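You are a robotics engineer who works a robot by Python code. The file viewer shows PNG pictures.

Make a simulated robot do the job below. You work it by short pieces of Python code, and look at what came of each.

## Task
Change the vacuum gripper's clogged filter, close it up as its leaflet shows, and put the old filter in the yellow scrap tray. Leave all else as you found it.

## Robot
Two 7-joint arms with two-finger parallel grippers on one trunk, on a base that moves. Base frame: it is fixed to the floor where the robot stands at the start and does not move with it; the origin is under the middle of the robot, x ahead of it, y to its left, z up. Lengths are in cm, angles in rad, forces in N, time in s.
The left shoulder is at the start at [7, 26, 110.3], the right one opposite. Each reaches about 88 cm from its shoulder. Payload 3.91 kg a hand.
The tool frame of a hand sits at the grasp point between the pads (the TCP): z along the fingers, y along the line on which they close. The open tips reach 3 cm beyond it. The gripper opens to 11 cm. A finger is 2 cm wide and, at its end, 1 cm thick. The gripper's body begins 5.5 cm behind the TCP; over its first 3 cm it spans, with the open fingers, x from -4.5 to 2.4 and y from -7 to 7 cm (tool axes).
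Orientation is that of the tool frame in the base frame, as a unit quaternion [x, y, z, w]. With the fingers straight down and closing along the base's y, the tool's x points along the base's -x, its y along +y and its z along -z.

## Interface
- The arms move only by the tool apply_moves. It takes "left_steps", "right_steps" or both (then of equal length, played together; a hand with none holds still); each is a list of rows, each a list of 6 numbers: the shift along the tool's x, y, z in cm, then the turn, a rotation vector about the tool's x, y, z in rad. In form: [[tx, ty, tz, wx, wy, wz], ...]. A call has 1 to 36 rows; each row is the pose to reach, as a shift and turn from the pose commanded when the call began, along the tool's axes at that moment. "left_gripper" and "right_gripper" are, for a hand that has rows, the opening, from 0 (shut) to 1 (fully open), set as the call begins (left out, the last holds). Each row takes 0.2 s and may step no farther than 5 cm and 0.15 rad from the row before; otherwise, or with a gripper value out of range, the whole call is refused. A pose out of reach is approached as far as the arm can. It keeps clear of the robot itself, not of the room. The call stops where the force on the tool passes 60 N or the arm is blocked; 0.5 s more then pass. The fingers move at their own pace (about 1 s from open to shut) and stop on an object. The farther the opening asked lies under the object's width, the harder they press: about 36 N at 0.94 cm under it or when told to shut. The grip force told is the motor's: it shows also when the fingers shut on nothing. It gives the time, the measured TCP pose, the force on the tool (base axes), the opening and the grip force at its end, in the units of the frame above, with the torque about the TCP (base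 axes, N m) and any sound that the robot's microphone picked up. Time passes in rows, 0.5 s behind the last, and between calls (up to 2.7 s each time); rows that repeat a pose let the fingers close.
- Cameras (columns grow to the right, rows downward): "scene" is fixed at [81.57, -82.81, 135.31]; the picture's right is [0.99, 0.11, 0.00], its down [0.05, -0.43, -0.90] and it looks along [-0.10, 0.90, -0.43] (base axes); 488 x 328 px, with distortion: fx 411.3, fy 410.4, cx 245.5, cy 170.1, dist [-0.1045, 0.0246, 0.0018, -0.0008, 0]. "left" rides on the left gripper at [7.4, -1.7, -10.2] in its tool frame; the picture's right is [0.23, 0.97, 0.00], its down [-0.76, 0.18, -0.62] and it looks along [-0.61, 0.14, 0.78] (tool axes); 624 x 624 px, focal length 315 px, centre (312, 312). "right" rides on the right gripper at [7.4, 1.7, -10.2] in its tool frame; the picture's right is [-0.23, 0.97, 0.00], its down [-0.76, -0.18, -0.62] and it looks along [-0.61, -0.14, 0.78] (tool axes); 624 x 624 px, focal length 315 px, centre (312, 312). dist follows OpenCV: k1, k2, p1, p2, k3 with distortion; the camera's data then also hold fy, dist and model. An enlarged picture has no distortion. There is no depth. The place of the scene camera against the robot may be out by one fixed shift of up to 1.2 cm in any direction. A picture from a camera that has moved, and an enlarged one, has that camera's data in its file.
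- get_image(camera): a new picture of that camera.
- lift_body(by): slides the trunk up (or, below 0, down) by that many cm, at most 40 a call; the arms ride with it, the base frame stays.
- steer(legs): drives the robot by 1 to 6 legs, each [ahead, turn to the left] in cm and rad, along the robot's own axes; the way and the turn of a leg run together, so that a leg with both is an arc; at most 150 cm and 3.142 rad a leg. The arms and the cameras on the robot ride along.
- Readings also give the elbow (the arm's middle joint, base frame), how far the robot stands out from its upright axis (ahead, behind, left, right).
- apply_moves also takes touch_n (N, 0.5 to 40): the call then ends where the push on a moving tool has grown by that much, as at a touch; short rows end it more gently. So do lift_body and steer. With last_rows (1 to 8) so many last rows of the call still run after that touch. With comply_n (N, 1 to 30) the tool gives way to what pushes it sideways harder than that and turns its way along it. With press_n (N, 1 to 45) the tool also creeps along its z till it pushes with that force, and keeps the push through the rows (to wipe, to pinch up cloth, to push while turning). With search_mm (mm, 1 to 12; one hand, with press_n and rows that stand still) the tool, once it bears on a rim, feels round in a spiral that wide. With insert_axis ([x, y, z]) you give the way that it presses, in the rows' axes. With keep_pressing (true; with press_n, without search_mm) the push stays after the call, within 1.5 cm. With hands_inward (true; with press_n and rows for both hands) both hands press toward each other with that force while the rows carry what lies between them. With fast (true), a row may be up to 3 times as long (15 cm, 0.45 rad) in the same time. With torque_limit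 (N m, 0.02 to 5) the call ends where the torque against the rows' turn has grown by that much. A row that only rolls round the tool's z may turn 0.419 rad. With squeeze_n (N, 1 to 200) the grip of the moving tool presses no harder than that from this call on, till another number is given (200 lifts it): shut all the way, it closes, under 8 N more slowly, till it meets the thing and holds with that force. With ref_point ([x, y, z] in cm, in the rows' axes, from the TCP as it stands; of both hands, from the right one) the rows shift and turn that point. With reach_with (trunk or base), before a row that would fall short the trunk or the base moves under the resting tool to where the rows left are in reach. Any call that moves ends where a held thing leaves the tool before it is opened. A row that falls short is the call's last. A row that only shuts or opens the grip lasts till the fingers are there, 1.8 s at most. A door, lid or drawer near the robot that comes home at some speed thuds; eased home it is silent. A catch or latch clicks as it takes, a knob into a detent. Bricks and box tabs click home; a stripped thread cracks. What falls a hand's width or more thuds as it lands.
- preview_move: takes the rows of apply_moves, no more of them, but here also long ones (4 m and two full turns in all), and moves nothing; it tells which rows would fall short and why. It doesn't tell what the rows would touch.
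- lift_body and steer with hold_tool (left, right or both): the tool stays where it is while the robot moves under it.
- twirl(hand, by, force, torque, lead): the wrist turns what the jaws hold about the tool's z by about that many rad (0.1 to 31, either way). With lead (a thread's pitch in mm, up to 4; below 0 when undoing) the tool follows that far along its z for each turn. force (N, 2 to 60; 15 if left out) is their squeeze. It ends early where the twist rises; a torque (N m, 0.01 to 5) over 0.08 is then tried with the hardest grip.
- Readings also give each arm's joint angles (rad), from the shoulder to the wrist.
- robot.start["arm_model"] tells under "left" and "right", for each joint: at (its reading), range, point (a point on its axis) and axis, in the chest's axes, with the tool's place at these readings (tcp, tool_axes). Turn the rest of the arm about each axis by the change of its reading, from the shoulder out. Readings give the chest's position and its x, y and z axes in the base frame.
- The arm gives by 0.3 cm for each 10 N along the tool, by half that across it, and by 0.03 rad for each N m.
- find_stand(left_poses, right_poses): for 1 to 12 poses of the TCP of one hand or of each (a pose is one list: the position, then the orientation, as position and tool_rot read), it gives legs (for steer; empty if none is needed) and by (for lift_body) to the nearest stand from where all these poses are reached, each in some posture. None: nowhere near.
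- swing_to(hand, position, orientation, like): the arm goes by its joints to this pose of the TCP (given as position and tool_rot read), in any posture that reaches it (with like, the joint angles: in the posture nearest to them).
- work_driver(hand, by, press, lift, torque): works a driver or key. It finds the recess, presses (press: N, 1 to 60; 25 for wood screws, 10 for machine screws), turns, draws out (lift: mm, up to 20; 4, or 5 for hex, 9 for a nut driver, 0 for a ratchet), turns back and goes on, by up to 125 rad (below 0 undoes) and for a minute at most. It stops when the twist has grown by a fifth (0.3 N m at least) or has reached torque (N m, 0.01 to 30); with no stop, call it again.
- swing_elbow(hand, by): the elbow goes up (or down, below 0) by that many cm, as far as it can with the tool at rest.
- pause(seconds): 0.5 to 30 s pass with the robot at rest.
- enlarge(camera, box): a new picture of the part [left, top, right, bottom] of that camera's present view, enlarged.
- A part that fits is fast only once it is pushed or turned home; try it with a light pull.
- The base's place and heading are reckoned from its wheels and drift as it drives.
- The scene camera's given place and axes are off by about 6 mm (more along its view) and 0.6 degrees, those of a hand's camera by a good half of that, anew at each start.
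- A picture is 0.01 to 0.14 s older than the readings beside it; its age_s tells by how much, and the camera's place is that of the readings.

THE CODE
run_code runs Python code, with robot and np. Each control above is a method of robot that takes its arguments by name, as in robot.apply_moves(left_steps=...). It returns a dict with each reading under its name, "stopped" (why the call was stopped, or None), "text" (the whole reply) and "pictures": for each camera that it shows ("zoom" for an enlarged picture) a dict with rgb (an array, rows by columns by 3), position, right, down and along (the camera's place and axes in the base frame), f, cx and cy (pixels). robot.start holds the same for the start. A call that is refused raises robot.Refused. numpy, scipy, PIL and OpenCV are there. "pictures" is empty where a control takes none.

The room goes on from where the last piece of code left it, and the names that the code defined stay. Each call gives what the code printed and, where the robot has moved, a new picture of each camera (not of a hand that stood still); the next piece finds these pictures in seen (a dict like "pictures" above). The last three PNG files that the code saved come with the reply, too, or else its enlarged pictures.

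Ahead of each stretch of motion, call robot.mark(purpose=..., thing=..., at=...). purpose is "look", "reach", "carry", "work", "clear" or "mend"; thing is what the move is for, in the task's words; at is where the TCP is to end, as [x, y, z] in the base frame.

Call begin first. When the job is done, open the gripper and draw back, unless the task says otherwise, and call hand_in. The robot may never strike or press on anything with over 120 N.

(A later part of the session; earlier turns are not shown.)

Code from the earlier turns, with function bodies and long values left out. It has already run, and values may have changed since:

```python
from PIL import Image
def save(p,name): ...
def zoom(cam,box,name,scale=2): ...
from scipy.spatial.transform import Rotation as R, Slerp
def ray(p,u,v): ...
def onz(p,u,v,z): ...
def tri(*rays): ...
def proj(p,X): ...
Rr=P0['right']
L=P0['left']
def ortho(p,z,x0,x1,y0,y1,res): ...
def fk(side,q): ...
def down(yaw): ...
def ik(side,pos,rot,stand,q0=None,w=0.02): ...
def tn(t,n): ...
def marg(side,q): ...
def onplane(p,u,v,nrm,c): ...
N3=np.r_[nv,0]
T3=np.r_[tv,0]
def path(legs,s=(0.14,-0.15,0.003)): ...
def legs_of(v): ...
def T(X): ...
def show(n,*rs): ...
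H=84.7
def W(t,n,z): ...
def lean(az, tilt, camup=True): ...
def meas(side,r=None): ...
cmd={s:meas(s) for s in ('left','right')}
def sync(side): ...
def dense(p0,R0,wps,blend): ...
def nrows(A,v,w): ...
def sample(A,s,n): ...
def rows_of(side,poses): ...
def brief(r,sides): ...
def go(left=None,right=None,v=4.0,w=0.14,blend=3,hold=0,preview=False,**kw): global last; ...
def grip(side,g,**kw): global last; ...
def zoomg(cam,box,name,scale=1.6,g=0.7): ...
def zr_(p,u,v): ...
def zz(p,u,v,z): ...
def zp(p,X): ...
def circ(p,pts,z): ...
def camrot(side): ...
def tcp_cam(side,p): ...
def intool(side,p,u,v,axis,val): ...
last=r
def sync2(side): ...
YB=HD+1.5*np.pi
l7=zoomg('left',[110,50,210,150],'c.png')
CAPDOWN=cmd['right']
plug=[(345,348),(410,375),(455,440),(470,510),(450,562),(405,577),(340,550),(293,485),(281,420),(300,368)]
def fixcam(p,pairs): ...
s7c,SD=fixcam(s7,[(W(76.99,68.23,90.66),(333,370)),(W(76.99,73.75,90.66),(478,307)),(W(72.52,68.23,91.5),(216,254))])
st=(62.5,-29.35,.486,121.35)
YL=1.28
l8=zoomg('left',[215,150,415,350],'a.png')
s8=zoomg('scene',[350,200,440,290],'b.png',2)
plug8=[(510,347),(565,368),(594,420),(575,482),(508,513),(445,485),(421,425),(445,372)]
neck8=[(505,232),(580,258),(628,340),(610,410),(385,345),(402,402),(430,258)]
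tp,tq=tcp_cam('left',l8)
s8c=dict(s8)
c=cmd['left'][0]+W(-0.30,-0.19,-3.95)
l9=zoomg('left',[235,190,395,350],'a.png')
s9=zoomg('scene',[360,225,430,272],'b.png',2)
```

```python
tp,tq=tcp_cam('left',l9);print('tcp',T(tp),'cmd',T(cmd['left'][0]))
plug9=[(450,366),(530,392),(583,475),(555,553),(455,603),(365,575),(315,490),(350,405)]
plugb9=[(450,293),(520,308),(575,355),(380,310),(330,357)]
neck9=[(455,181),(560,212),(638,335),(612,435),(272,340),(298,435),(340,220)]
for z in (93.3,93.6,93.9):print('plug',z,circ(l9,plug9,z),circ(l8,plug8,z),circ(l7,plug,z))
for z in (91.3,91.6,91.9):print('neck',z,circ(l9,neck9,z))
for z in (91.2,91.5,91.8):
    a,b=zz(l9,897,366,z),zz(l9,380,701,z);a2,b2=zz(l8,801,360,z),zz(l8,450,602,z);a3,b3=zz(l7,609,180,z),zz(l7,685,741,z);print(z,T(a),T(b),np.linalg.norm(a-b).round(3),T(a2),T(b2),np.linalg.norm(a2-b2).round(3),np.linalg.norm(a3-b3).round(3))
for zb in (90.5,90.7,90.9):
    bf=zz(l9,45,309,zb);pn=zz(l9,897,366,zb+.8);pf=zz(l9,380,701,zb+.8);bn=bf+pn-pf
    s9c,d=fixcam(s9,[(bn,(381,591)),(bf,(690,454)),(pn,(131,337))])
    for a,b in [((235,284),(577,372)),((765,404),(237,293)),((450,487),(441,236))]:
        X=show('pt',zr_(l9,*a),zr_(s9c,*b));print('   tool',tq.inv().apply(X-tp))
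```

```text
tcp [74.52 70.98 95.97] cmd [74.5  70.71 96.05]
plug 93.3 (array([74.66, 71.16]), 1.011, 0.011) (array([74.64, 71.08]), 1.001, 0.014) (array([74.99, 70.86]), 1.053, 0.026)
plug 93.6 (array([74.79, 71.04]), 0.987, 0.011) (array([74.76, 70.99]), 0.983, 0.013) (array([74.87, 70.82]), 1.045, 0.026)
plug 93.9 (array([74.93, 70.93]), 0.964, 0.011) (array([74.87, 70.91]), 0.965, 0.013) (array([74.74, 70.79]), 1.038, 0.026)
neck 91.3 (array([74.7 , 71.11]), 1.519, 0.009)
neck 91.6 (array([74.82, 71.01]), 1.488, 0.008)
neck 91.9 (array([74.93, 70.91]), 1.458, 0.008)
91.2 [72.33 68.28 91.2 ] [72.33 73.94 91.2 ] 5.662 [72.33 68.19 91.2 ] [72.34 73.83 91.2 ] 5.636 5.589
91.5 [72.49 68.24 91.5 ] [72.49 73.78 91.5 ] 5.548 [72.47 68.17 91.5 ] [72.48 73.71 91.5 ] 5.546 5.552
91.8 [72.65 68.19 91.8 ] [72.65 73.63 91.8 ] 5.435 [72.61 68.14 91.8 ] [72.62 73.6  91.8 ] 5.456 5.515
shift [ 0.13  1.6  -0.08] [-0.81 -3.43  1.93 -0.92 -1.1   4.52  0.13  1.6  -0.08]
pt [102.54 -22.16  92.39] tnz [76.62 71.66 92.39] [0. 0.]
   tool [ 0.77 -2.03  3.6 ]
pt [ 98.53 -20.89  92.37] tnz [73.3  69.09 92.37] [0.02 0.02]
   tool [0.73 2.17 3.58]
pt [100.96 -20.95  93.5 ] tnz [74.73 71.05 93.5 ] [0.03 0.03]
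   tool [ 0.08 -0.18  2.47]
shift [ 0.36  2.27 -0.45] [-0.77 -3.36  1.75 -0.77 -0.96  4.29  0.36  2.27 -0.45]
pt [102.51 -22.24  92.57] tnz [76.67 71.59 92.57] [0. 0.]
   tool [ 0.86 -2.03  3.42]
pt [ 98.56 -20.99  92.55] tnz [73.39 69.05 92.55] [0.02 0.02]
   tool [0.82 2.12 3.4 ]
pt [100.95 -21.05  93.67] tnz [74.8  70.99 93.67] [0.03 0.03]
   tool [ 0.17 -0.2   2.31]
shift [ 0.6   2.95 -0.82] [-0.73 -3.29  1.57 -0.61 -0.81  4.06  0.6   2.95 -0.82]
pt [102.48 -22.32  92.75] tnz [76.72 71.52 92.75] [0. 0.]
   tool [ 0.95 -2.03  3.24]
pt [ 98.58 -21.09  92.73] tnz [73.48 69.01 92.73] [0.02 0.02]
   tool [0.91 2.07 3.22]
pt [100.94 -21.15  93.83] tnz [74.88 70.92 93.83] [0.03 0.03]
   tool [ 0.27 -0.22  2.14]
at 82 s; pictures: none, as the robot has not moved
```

```python
c=cmd['left'][0]+cmd['left'][1].apply([0.22,-0.22,-0.27])
r=go(left=[(c,None)],v=2.0)
PLUG0=cmd['left']
l10=zoomg('left',[235,190,395,350],'c.png')
robot.mark(purpose='work',thing="red plug (pull it out of the clogged filter)",at=[float(x) for x in c+[0,0,3]])
r=grip('left',0.0,squeeze_n=30)
l11=zoomg('left',[235,190,395,350],'c.png');s11=zoomg('scene',[360,225,430,272],'d.png',2)
r=go(left=[(c+[0,0,0.6],None)],v=0.2,touch_n=25)
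l11=dict(l11);Image.open('c.png').save('c.png')
l12=zoomg('left',[235,190,395,350],'a.png')
s12=zoomg('scene',[335,212,440,290],'b.png',2)
```

```text
t 82.8 stopped: None
left tnz [74.85 70.73 96.27] err [ 0.07 -0.01 -0.05] rot err [-2. -1. -3.] F [0.3, -0.5, 0.8] M [0.03, -0.01, -0.01] gap 3.97 grip 0.1 q [1.904, -0.318, -1.883, 1.717, -1.108, 0.246, -1.876] elbow [ 53.07  75.97 131.96]
left joints allow a turn about the tool's z of: [1.222, -4.887]
chest position: [62.51, -29.4, 121.36]
t 84.0 stopped: None
left tnz [74.84 70.72 96.24] err [ 0.05  0.   -0.08] rot err [-2. -1. -3.] F [-0.5, -0.4, 0.4] M [0.02, -0.01, -0.01] gap 2.07 grip 27.1 q [1.904, -0.318, -1.883, 1.717, -1.108, 0.246, -1.876] elbow [ 53.07  75.97 131.96]
left joints allow a turn about the tool's z of: [1.222, -4.887]
chest position: [62.51, -29.41, 121.36]
t 85.3 stopped: None
left tnz [74.85 70.91 96.86] err [ 0.22  0.1  -0.06] rot err [-2. -1. -3.] F [0.7, 0.7, -0.4] M [-0.02, 0.02, 0.01] gap 2.07 grip 27.3 q [1.916, -0.316, -1.874, 1.716, -1.114, 0.26, -1.878] elbow [ 53.33  76.17 132.37]
left joints allow a turn about the tool's z of: [1.222, -4.887]
chest position: [62.51, -29.39, 121.36]
at 85 s; pictures: scene, left, c.png, a.png, b.png
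```

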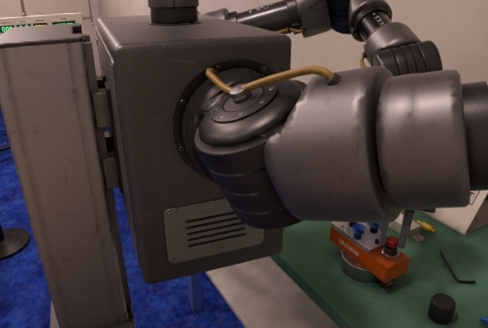

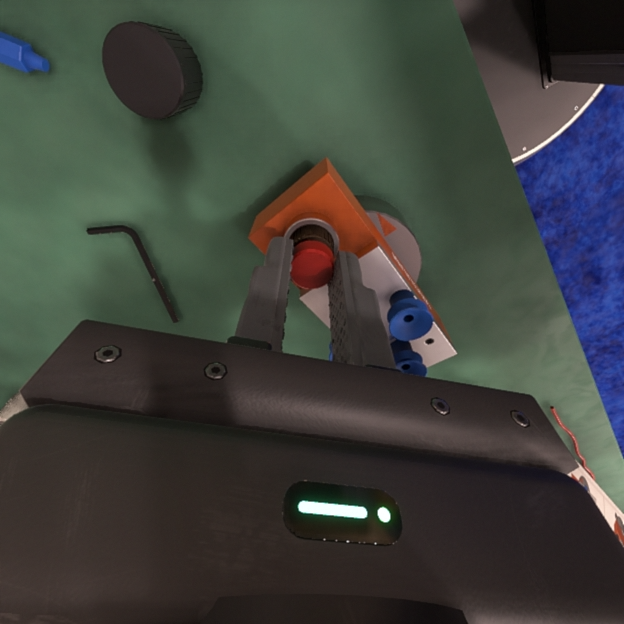

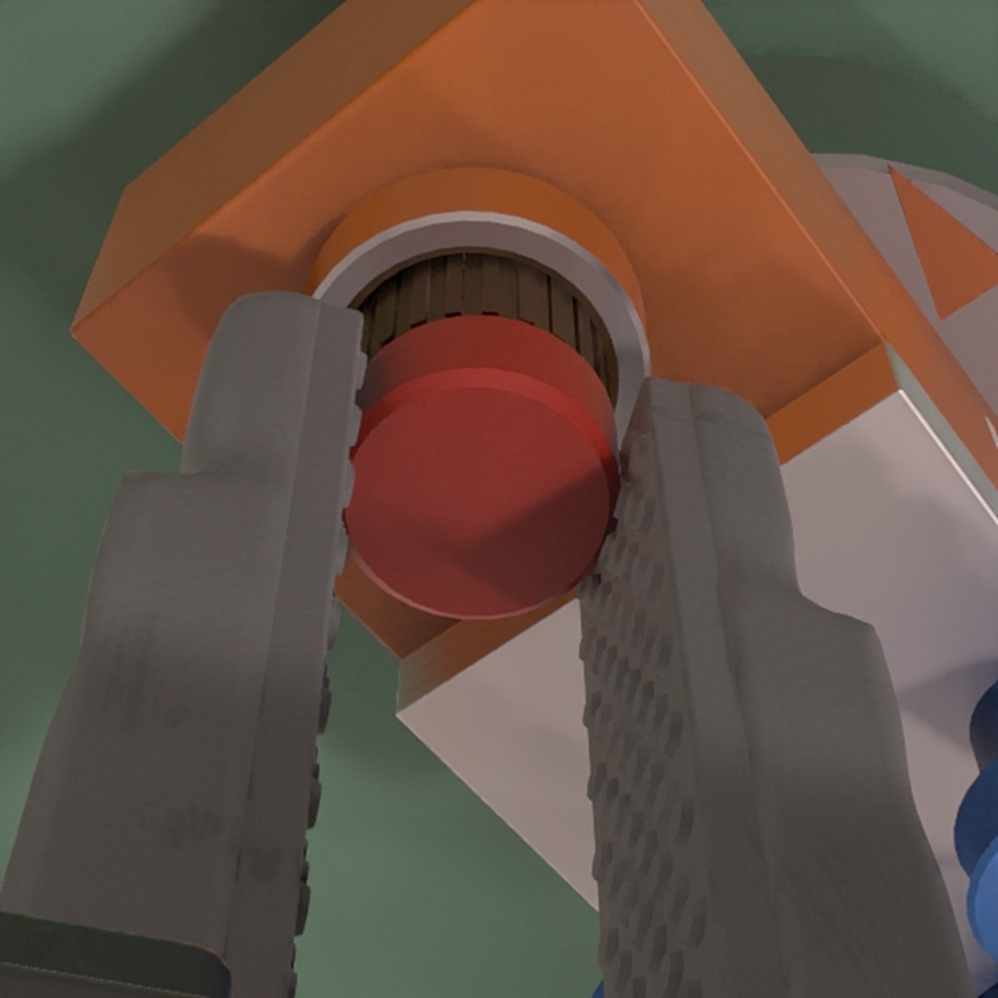

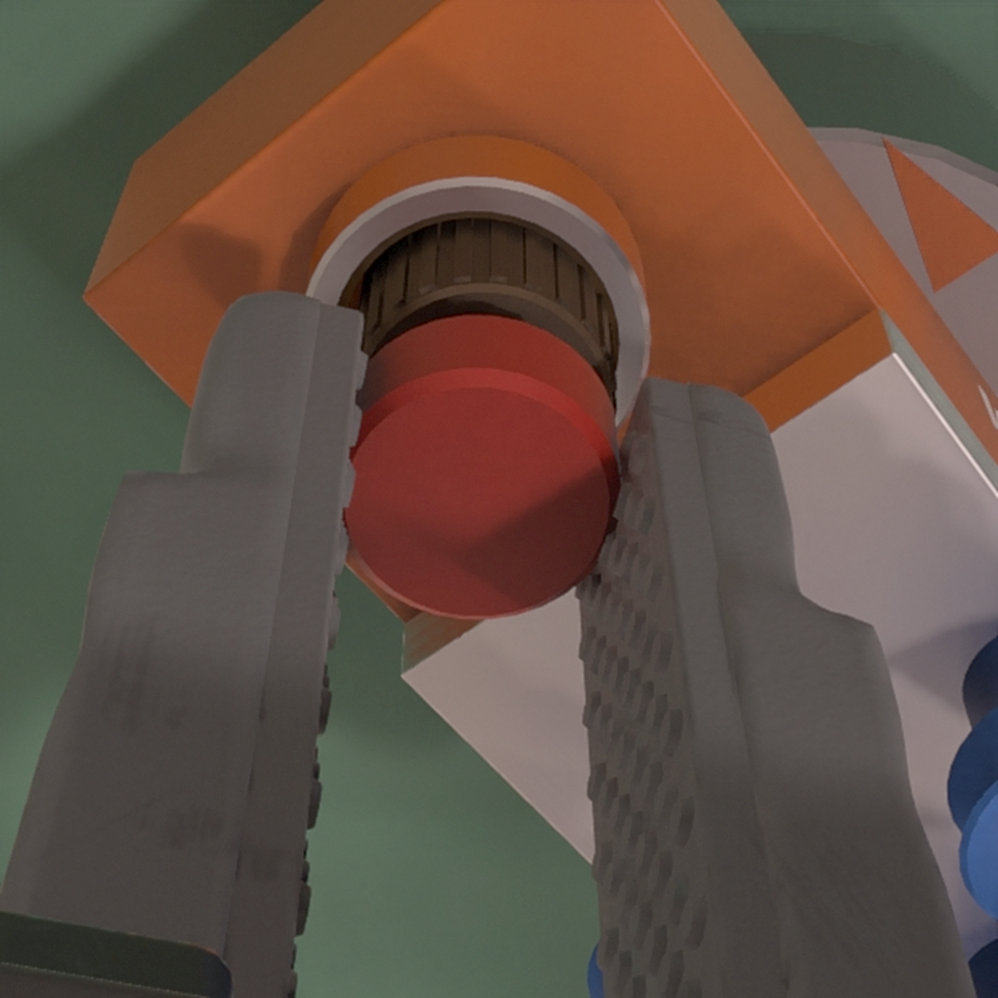

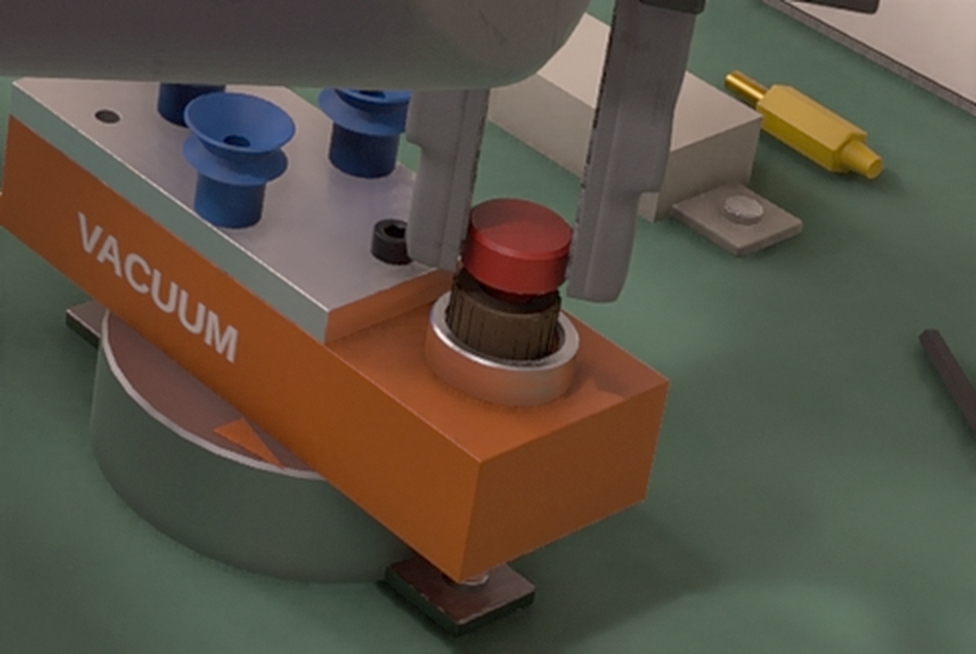

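```python
LPARK=W(36,72,118)
SOCK_R=W(74.9,70.9,0)
lw=[(cmd['left'][0]+[0,0,6],None),(LPARK,None)];rw=[(SOCK_R+[0,0,99],down(YB))]
_=go(left=lw,right=rw,v=3.2,blend=2,preview=True)
robot.mark(purpose='reach',thing="clogged filter (red plug held aside in the left hand)",at=[float(x) for x in SOCK_R+[0,0,95]])
r=go(left=lw,right=rw,v=3.2,blend=2,right_gripper=0.35)
r13=zoomg('right',[215,150,415,350],'a.png')
s13=zoomg('scene',[350,200,440,290],'b.png',2)
```

```text
17 rows every row is in reach
t 89.2 stopped: None
left tnz [ 35.97  72.2  117.69] err [ 0.15  0.14 -0.31] rot err [-2. -1. -3.] F [-0.3, 0.5, -0.2] M [0.0, -0.04, -0.05] gap 2.07 grip 27.5 q [2.588, 0.791, -1.948, 2.419, -1.281, 0.733, -2.314] elbow [ 12.08  63.71 145.34]
right tnz [74.92 70.86 99.04] err [-0.02 -0.04  0.04] rot err [-4.  2. -0.] F [-0.6, 0.3, 0.2] M [-0.04, -0.04, 0.02] gap 3.82 grip 0.1 q [1.934, 0.251, -1.868, 2.292, -1.189, 0.136, -1.248] elbow [ 97.08  72.42 133.91]
left joints allow a turn about the tool's z of: [0.698, -5.236]
right joints allow a turn about the tool's z of: [4.189, -1.745]
chest position: [62.51, -29.33, 121.4]
at 89 s; pictures: scene, right, left, a.png, b.png
```

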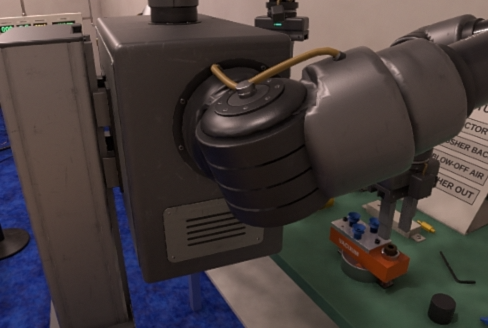

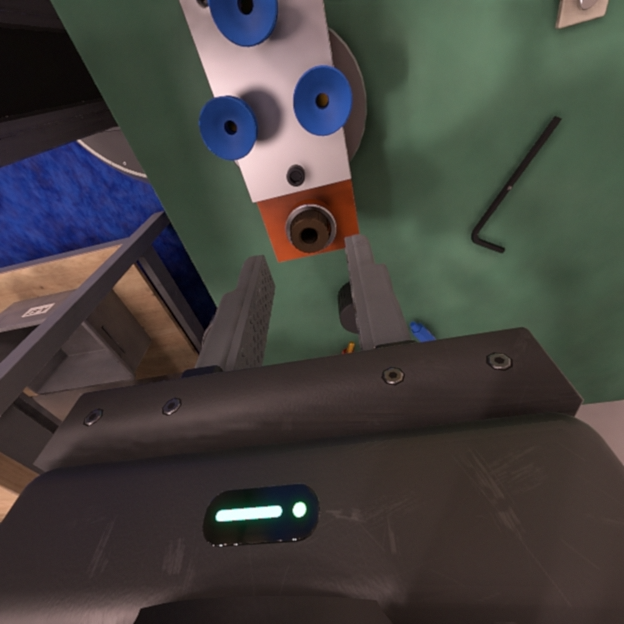

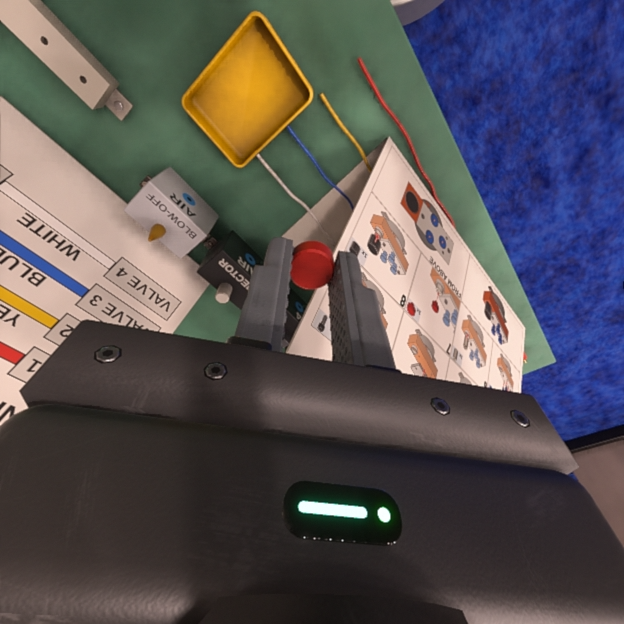

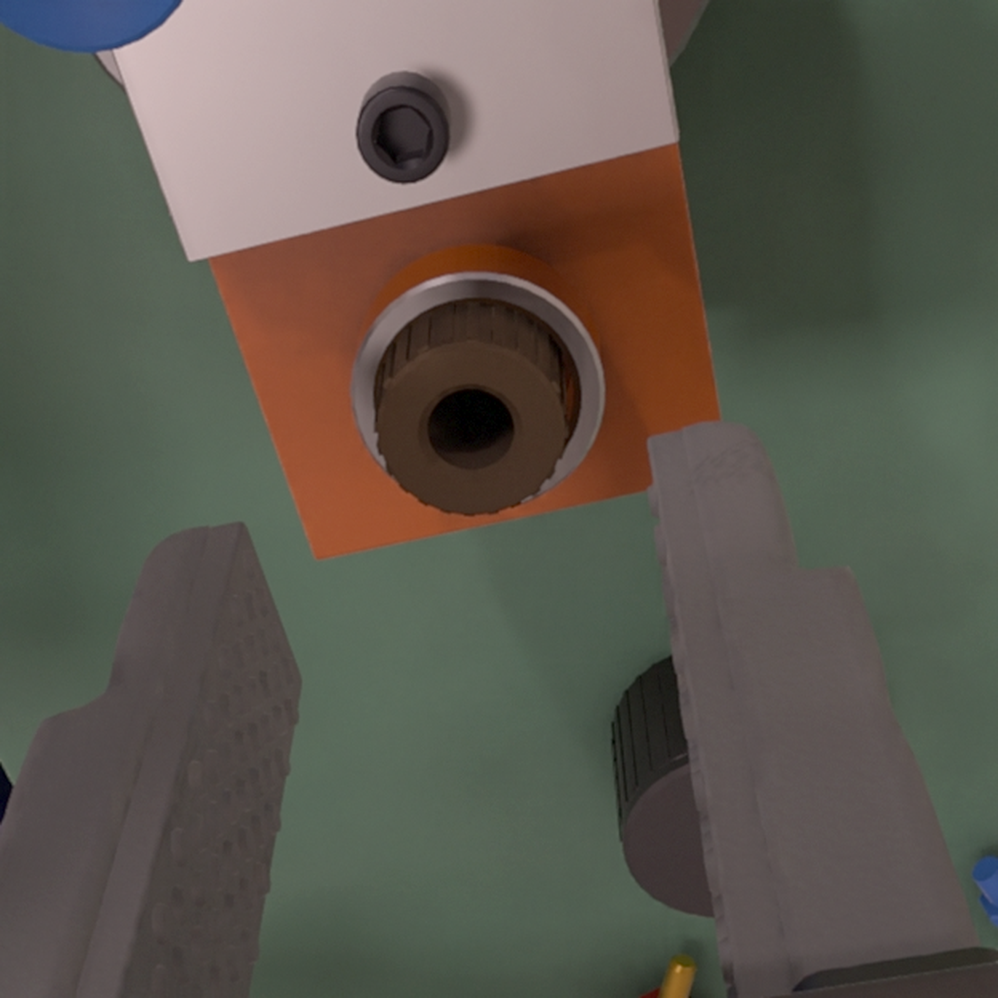

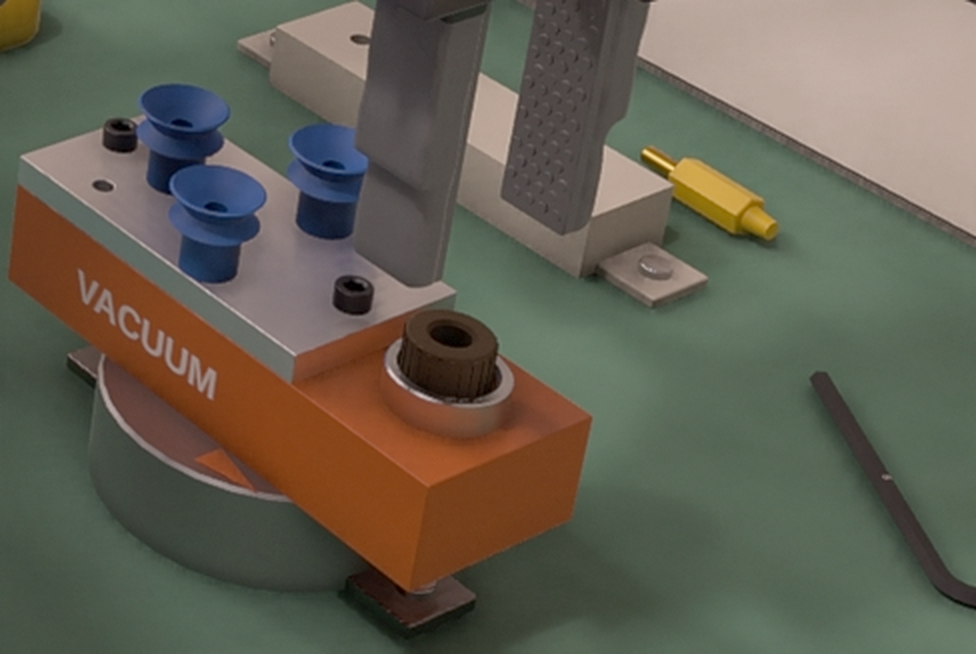

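```python
P4=dict(seen)
tp,tq=tcp_cam('right',r13);print('tcp',T(tp),'cmd',T(cmd['right'][0]))
neck13=[(478,272),(555,297),(605,385),(585,455),(540,495),(352,385),(372,452),(395,300)]
hole13=[(470,389),(503,402),(515,430),(500,460),(470,469),(440,457),(427,428),(440,401)]
for z in (91.3,91.6,91.9):print('neck',z,circ(r13,neck13,z),'hole',circ(r13,hole13,z+1))
for zb in (90.4,90.7):
    bn=zz(r13,315,559,zb);pn=zz(r13,188,261,zb+.8);pf=zz(r13,679,143,zb+.8);bf=bn+pf-pn;print(zb,T(bn),T(pn),T(pf),np.linalg.norm(pn-pf))
    sc,d=fixcam(s13,[(bn,(428,487)),(bf,(592,416)),(pn,(296,353)),(pf,(455,292))])
    for a,b in [((302,682),(442,281)),((647,438),(502,197)),((471,429),(452,335))]:
        X=show('pt',zr_(r13,*a),zr_(sc,*b));print('   tool',tq.inv().apply(X-tp))
print('tray',[T(onz(P4['left'],u,v,H+2.8)) for u,v in [(255,8),(316,95),(240,170),(179,100)]])
for pos,rot in [(W(45,75,90),down(YB)),(W(45,75,90),lean(np.pi/2,0.15)),(W(45,75,90),lean(1.2,0.15)),(W(45,75,100),lean(1.2,0.15))]:
    q,e,el=ik('right',pos,rot,st,last['right_joint angles']);print(T(pos),q,round(e,2),T(el))
```

```text
tcp [74.99 70.99 99.02] cmd [74.9 70.9 99. ]
neck 91.3 (array([75.28, 70.78]), 1.515, 0.008) hole (array([75.22, 70.72]), 0.501, 0.005)
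neck 91.6 (array([75.15, 70.82]), 1.49, 0.008) hole (array([75.08, 70.75]), 0.492, 0.005)
neck 91.9 (array([75.02, 70.85]), 1.464, 0.007) hole (array([74.95, 70.79]), 0.483, 0.005)
90.4 [77.44 67.99 90.4 ] [72.97 67.91 91.2 ] [72.95 73.58 91.2 ] 5.675159622580068
shift [ 0.2   0.95 -0.19] [-1.1  -2.45  0.99 -3.38 -2.1   4.84  2.34  1.16  0.2   0.95 -0.19]
pt [ 99.87 -23.57  95.31] tnz [76.25 68.66 95.31] [0.01 0.01]
   tool [-1.25 -2.31  3.73]
pt [102.11 -19.71  95.26] tnz [74.36 72.7  95.26] [0.03 0.03]
   tool [0.64 1.73 3.75]
pt [100.97 -21.52  92.34] tnz [75.2  70.73 92.34] [0.02 0.02]
   tool [-0.19 -0.23  6.68]
90.7 [77.28 68.06 90.7 ] [72.88 67.99 91.5 ] [72.86 73.57 91.5 ] 5.5805210518866675
shift [ 0.43  1.93 -0.53] [-1.04 -2.37  0.64 -3.12 -1.76  4.59  2.29  1.07  0.43  1.93 -0.53]
pt [ 99.84 -23.41  95.54] tnz [76.11 68.73 95.54] [0.01 0.01]
   tool [-1.11 -2.25  3.49]
pt [102.04 -19.61  95.49] tnz [74.24 72.7  95.49] [0.03 0.03]
   tool [0.75 1.73 3.52]
pt [100.93 -21.4   92.62] tnz [75.08 70.77 92.62] [0.02 0.02]
   tool [-0.07 -0.2   6.4 ]
tray [array([48.32, 69.32, 87.5 ]), array([39.54, 68.99, 87.5 ]), array([39.34, 80.79, 87.5 ]), array([48.29, 80.76, 87.5 ])]
[45. 75. 90.] [ 1.46 -0.4  -1.62  1.34 -1.47 -0.1  -1.53] 3.41 [ 72.86  73.75 117.62]
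[45. 75. 90.] [ 1.43 -0.4  -1.59  1.32 -1.41 -0.13 -1.56] 0.43 [ 72.85  73.64 116.74]
[45. 75. 90.] [ 1.42 -0.4  -1.58  1.36 -1.44 -0.21 -1.16] 0.62 [ 72.84  73.59 116.37]
[ 45.  75. 100.] [ 1.78 -0.4  -1.62  1.46 -1.33  0.12 -1.  ] 0.42 [ 72.8   73.28 128.1 ]
at 89 s; pictures: none, as the robot has not moved
```

```python
c=cmd['right'][0]+W(-0.03,0.03,-3.7)
r=go(right=[(c,None)],v=1.0,touch_n=6)
OLD0=cmd['right']
r14=zoomg('right',[235,180,395,340],'c.png');s14=zoomg('scene',[360,225,430,272],'d.png',2)
if not r['stopped']:
    robot.mark(purpose='work',thing="clogged filter (pull it out of its socket)",at=[float(x) for x in c+[0,0,3]])
    r=grip('right',0.0,squeeze_n=25)
    r15=zoomg('right',[235,180,395,340],'c.png')
    r=go(right=[(c+[0,0,3.0],None)],v=0.5,touch_n=20)
r16=zoomg('right',[235,180,395,340],'a.png')
s16=zoomg('scene',[335,212,440,290],'b.png',2)
```

```text
t 91.2 stopped: None
right tnz [74.81 70.65 95.22] err [-0.26 -0.11 -0.08] rot err [-3.  4. -0.] F [0.2, -0.1, 0.1] M [-0.05, 0.03, -0.03] gap 3.82 grip 0.1 q [1.854, 0.227, -1.929, 2.271, -1.173, 0.033, -1.264] elbow [ 96.24  73.92 131.29]
right joints allow a turn about the tool's z of: [4.189, -1.745]
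chest position: [62.5, -29.36, 121.41]
t 92.4 stopped: None
right tnz [74.86 70.68 95.24] err [-0.21 -0.13 -0.06] rot err [-3.  4. -0.] F [-0.2, 1.3, -0.7] M [0.01, 0.05, 0.01] gap 2.03 grip 23.4 q [1.854, 0.23, -1.929, 2.271, -1.173, 0.033, -1.265] elbow [ 96.43  73.95 130.9 ]
right joints allow a turn about the tool's z of: [4.189, -1.745]
chest position: [62.49, -29.34, 121.41]
t 94.4 stopped: None
right tnz [74.9  70.78 98.28] err [-0.1  -0.11 -0.02] rot err [-4.  2. -0.] F [-0.4, -0.2, 0.4] M [0.02, -0.03, -0.02] gap 2.03 grip 23.3 q [1.918, 0.244, -1.883, 2.286, -1.183, 0.115, -1.251] elbow [ 96.89  72.92 133.55]
right joints allow a turn about the tool's z of: [4.189, -1.745]
chest position: [62.49, -29.34, 121.41]
at 94 s; pictures: scene, right, c.png, a.png, b.png
```

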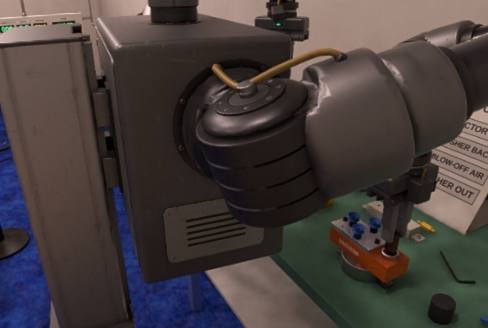

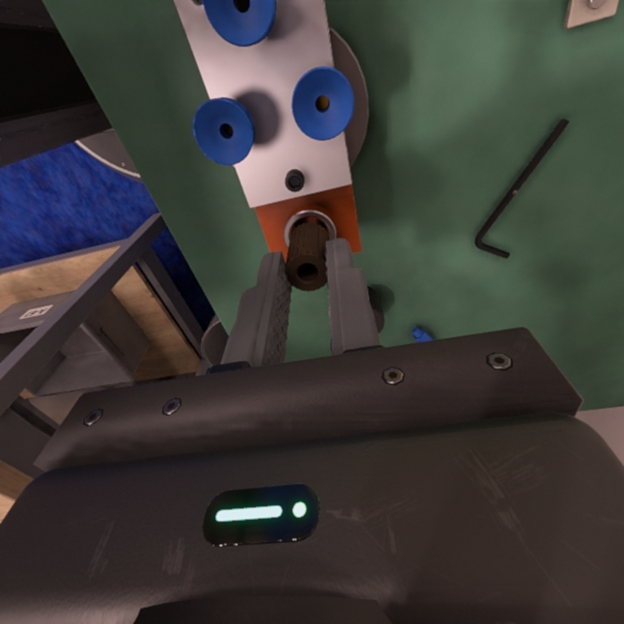

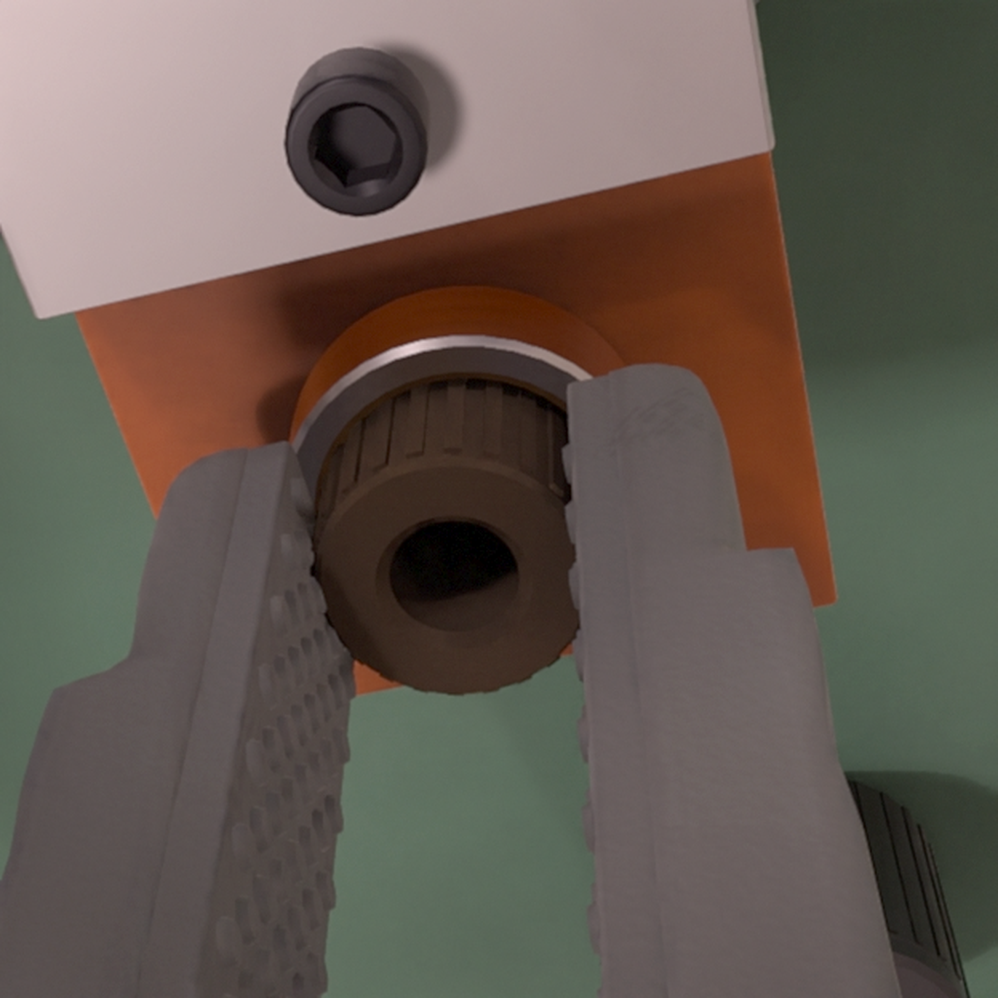

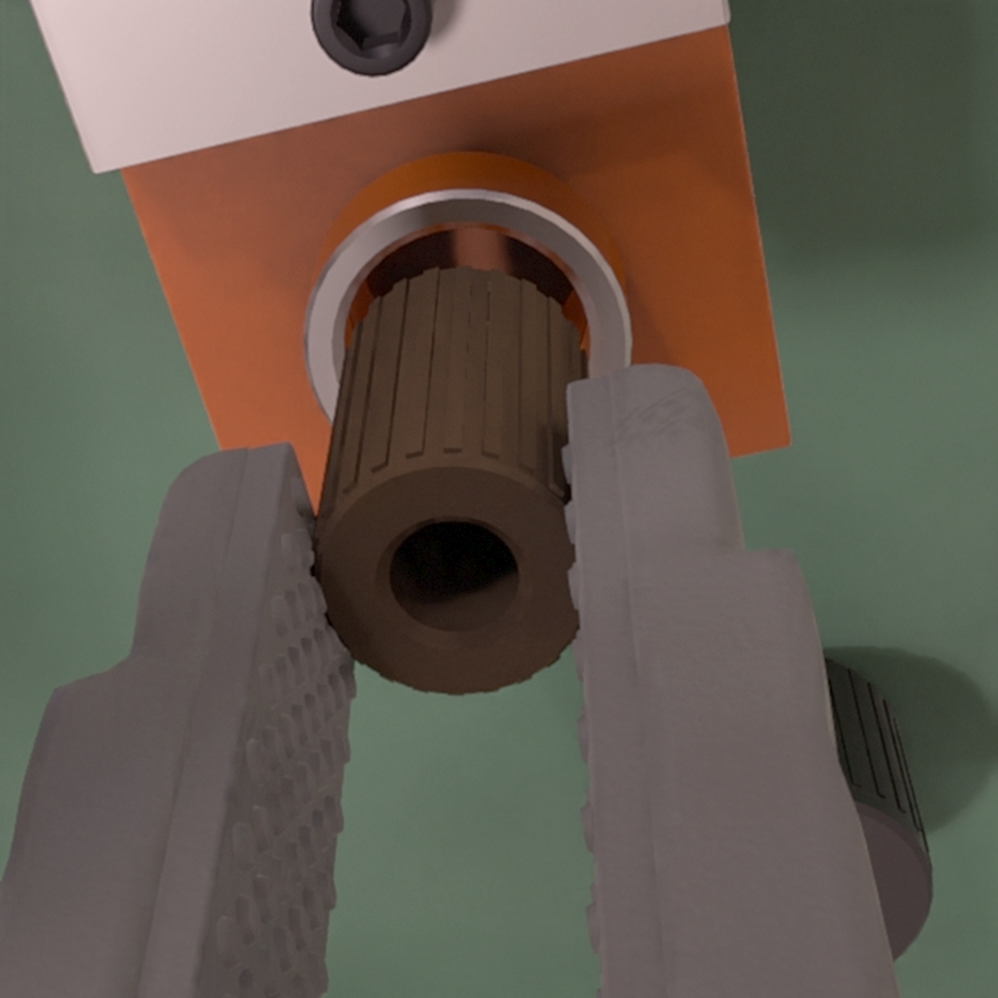

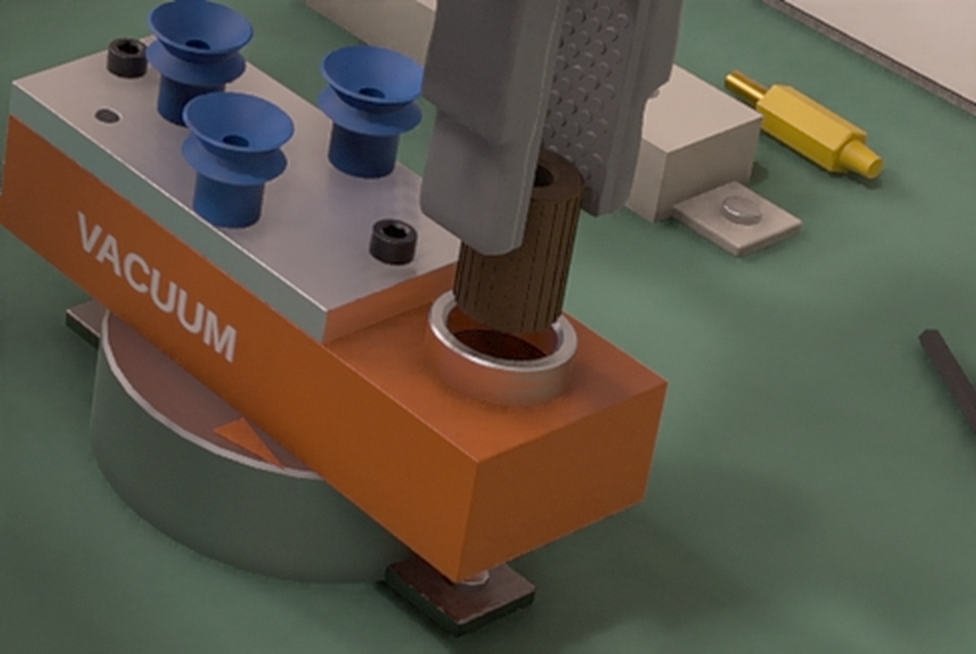

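```python
RT=lean(np.pi/2,0.26);pt=W(44.3,75,85.2)-RT.apply([0,0,5.85])
rw=[(W(74.87,70.93,104),None),(np.r_[pt[:2],100.5],RT),(pt+[0,0,1.0],None)]
PS=go(right=rw,blend=2.5,v=3.5,preview=True)
for p,Q in PS['right'][:8]:print(T(p+Q.apply([0,0,5.85])))
robot.mark(purpose='carry',thing="old filter, to the yellow scrap tray",at=[float(x) for x in pt])
r=go(right=rw,blend=2.5,v=3.5)
if not r['stopped']:
    r=go(right=[(pt-[0,0,0.8],None)],v=0.25,touch_n=2.5)
r17=zoomg('right',[180,130,440,390],'a.png')
l17=zoomg('left',[150,0,350,200],'b.png')
s17=zoomg('scene',[360,225,430,272],'c.png',2)
```

```text
14 rows every row is in reach
[74.87 70.93 93.85]
[74.73 70.95 96.64]
[71.82 71.34 97.8 ]
[68.35 71.8  97.41]
[64.87 72.26 97.03]
[61.4  72.72 96.65]
[57.92 73.19 96.27]
[54.45 73.65 95.9 ]
t 97.8 stopped: None
right tnz [45.85 74.79 91.82] err [-0.14 -0.16 -0.03] rot err [-2. -3.  2.] F [0.1, -0.2, -0.5] M [0.01, -0.01, 0.01] gap 2.03 grip 24.0 q [1.719, -0.347, -1.894, 1.548, -0.949, 0.089, -1.333] elbow [ 74.63  74.5  125.49]
right joints allow a turn about the tool's z of: [4.538, -1.745]
chest position: [62.49, -29.35, 121.37]
t 99.6 stopped: stopped in row 7 (right hand): the force on the tool changed by as much as was asked; the commanded pose now lies on the row's line, as far along as the tool got
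right tnz [45.77 74.84 90.86] err [-0.15 -0.06  0.81] rot err [-4. -2.  2.] F [-0.4, -0.9, 0.5] M [0.0, 0.01, 0.02] gap 2.03 grip 23.6 q [1.7, -0.353, -1.909, 1.534, -0.941, 0.08, -1.344] elbow [ 74.77  74.47 124.78]
right joints allow a turn about the tool's z of: [4.538, -1.745]
chest position: [62.47, -29.36, 121.36]
stopped in row 7 (right hand): the force on the tool changed by as much as was asked; the commanded pose now lies on the row's line, as far along as the tool got
at 100 s; pictures: scene, right, a.png, b.png, c.png
```

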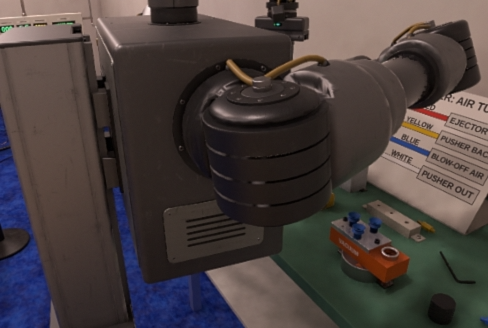

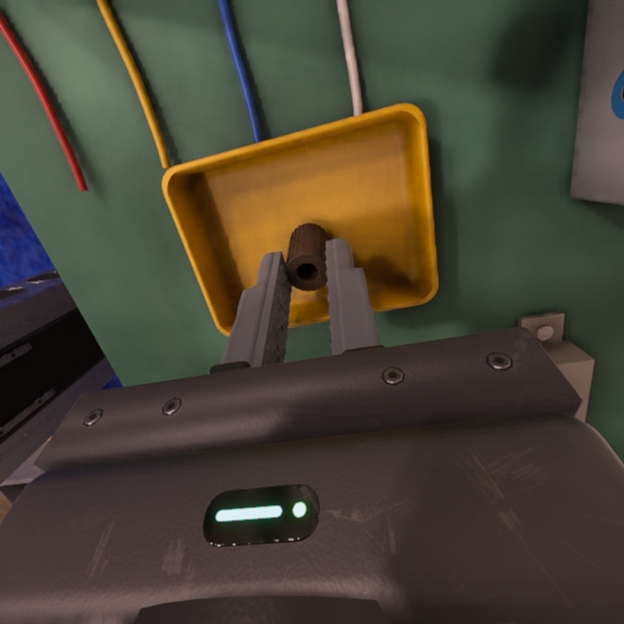

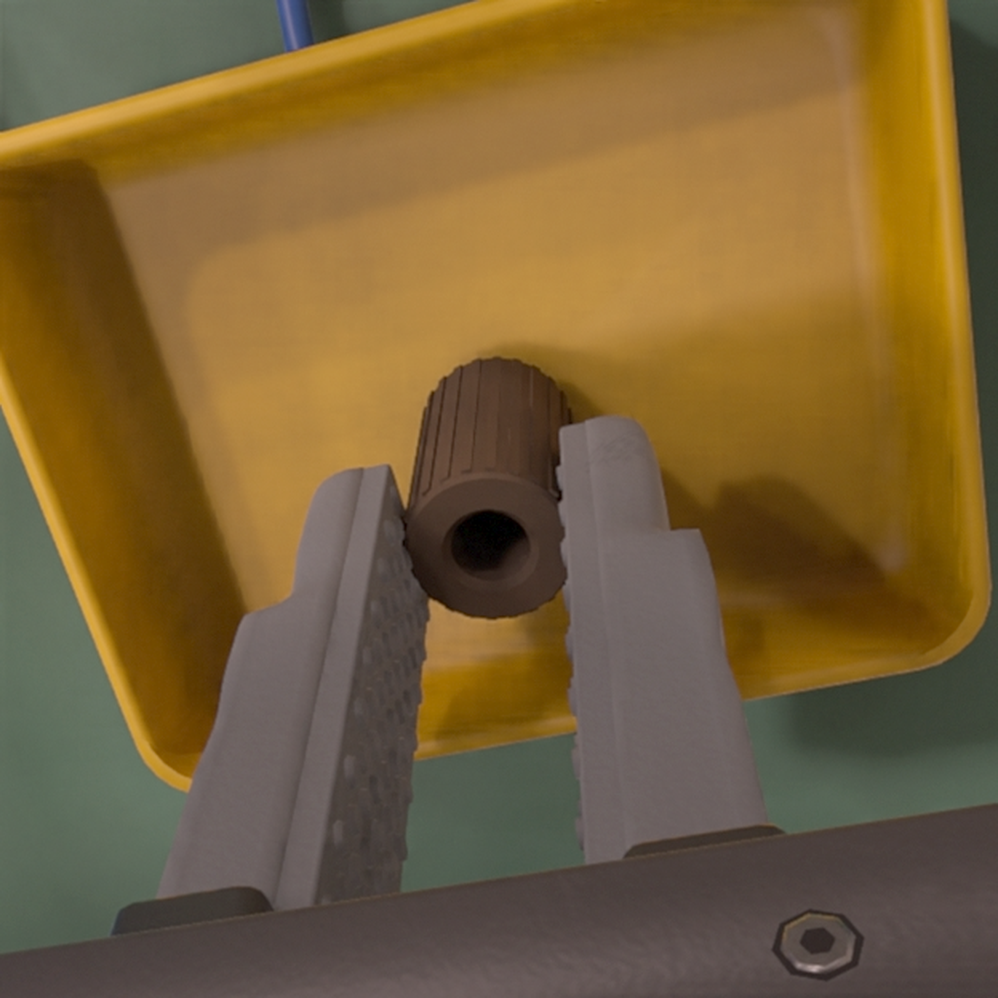

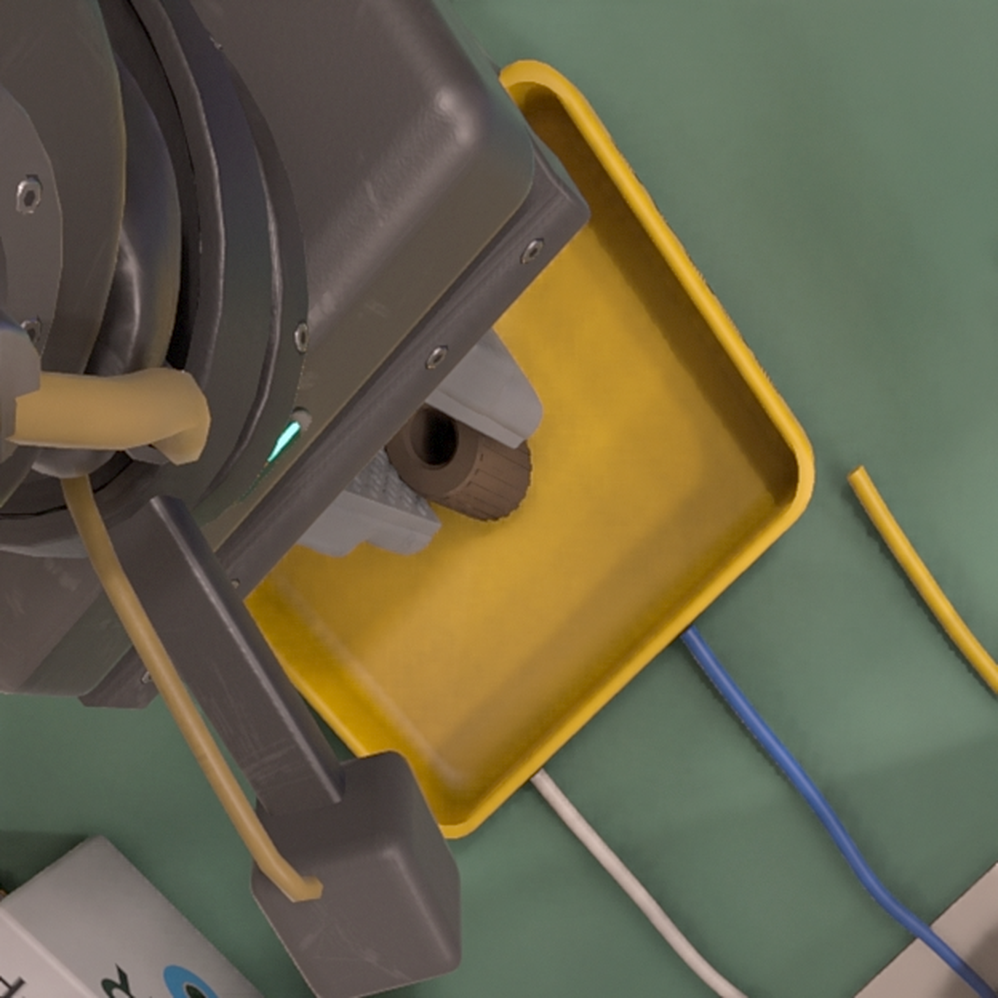

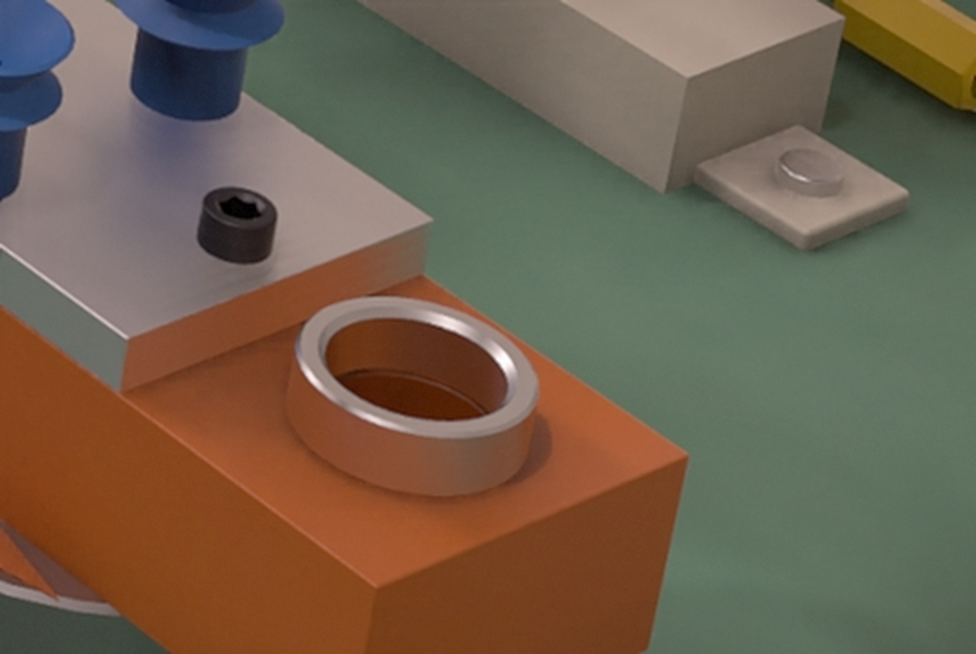

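```python
cmd['right']=(np.r_[pt[:2],90.88],RT)
def boxpts(x,y,z,s=1.0):
    g=[np.linspace(a,b,max(2,int((b-a)/s)+1)) for a,b in (x,y,z)];return np.stack(np.meshgrid(*g),-1).reshape(-1,3)
def cyl(rad,z0,z1):
    return np.array([[rad*np.cos(a),rad*np.sin(a),z] for a in np.linspace(0,6.28,24) for z in np.arange(z0,z1+.1,1.)])
HAND=np.vstack([boxpts((-1,1),(-3.4,3.4),(-5.5,3)),boxpts((-2.4,2.4),(-7,7),(-10,-5.5)),boxpts((-5.5,0),(-2.5,2.5),(-10,-5.5)),cyl(4.8,-13,-9),cyl(6.5,-25,-13),boxpts((6,10.5),(-0.3,4),(-13.5,-9))])
def clear(p,Q):
    X=p+Q.apply(HAND);t,n,z=X@T3,X@N3,X[:,2]
    a=np.array([97.8,84.7]);d=np.array([8.8,13.8]);d/=np.linalg.norm(d)
    s=np.clip((n-a[0])*d[0]+(z-a[1])*d[1],0,32)
    db=np.sqrt(np.maximum(t-72.8,0)**2+(n-a[0]-s*d[0])**2+(z-a[1]-s*d[1])**2)
    def dbox(lo,hi): return np.linalg.norm(np.maximum(0,np.maximum(np.array(lo)-np.c_[t,n,z],np.c_[t,n,z]-np.array(hi))),axis=1).min()
    return np.array([db.min(),118.8-n.max(),dbox((62,67,84),(70,74,94.4)),dbox((83.5,71,84),(87.5,75,88.5))])
RN=lean(0.88,0.66)
NFg=W(77.4,112.1,87.3)-RN.apply([0,0,2.4]);pre=NFg-RN.apply([0,0,5.5])
rw=[(cmd['right'][0]+W(1.5,0,9),None),(W(68,83,102),lean(1.25,0.45)),(W(85,96,100),lean(0.95,0.62)),(pre,RN)]
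PS=go(right=rw,blend=5,preview=True);q=last['right_joint angles']
for p,Q in PS['right']+[(NFg,RN)]:
    q,e,el=ik('right',p,Q,st,q);print(T(p),clear(p,Q),q,round(e,2),T(el))
```

```text
18 rows every row is in reach
[46.08 75.   92.51] [19.95 36.8   9.41 31.6 ] [ 1.73 -0.34 -1.88  1.56 -0.95  0.1  -1.33] 0.0 [ 75.26  74.49 125.92]
[46.65 75.01 95.75] [20.93 36.79 10.1  32.12] [ 1.79 -0.31 -1.83  1.6  -0.98  0.14 -1.3 ] 0.0 [ 76.2   74.39 128.25]
[48.6  75.57 99.06] [21.92 36.23 10.77 31.58] [ 1.85 -0.24 -1.78  1.67 -1.    0.16 -1.27] 0.0 [ 78.79  74.53 130.53]
[ 52.06  76.84 100.37] [21.54 34.97 10.1  29.06] [ 1.85 -0.12 -1.77  1.76 -1.    0.14 -1.25] 0.0 [ 83.02  74.99 131.21]
[ 55.73  78.26 100.74] [20.55 33.59  7.51 26.13] [ 1.85 -0.01 -1.77  1.83 -0.98  0.11 -1.24] 0.0 [ 87.43  75.15 131.1 ]
[ 59.41  79.68 101.12] [19.56 32.24  5.44 23.49] [ 1.84  0.11 -1.77  1.89 -0.97  0.08 -1.25] 0.0 [ 91.76  74.83 130.88]
[ 63.08  81.1  101.5 ] [18.58 30.93  5.52 21.22] [ 1.84  0.22 -1.78  1.92 -0.95  0.07 -1.26] 0.0 [ 95.94  74.04 130.58]
[ 66.69  82.7  101.75] [17.38 29.48  6.98 19.33] [ 1.83  0.32 -1.79  1.94 -0.93  0.07 -1.3 ] 0.0 [ 99.77  72.9  130.1 ]
[ 70.1  84.7 101.7] [15.64 27.69  8.75 17.88] [ 1.82  0.41 -1.8   1.92 -0.91  0.07 -1.35] 0.0 [102.96  71.67 129.38]
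[ 73.28  87.04 101.38] [13.48 25.6  10.96 17.05] [ 1.8   0.49 -1.81  1.87 -0.88  0.08 -1.41] 0.0 [105.4   70.54 128.51]
[ 76.41  89.43 101.01] [11.64 23.49 13.87 16.96] [ 1.78  0.55 -1.82  1.81 -0.85  0.1  -1.47] 0.0 [107.35  69.49 127.64]
[ 79.54  91.83 100.64] [11.02 21.4  16.85 17.58] [ 1.76  0.6  -1.83  1.74 -0.82  0.12 -1.53] 0.0 [108.89  68.55 126.81]
[ 82.52  94.37 100.18] [11.56 19.13 19.62 18.33] [ 1.74  0.63 -1.84  1.65 -0.79  0.16 -1.59] 0.0 [109.85  67.95 125.97]
[84.   97.78 99.02] [10.48 15.86 22.02 19.56] [ 1.7   0.6  -1.85  1.5  -0.75  0.2  -1.64] 0.0 [109.02  68.74 124.82]
[ 83.42 101.3   97.37] [ 7.56 12.44 23.64 21.21] [ 1.66  0.52 -1.86  1.33 -0.71  0.24 -1.67] 0.0 [106.43  70.64 123.49]
[ 82.41 104.73  95.67] [ 5.45  9.1  25.49 23.34] [ 1.62  0.41 -1.88  1.14 -0.67  0.3  -1.7 ] 0.0 [103.06  72.57 122.05]
[ 81.56 107.59  94.25] [ 5.61  6.32 27.31 25.23] [ 1.58  0.31 -1.91  0.94 -0.64  0.38 -1.73] 0.0 [ 99.56  74.07 120.68]
[ 81.13 109.01  93.54] [ 6.08  4.93 28.21 26.16] [ 1.56  0.25 -1.93  0.82 -0.63  0.43 -1.74] 0.0 [ 97.41  74.77 119.86]
[ 78.53 111.16  89.2 ] [ 2.44  2.79 28.59 26.25] [ 1.46  0.06 -2.06  0.48 -0.51  0.6  -1.71] 0.0 [ 90.4   75.81 115.78]
at 100 s; pictures: scene
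```

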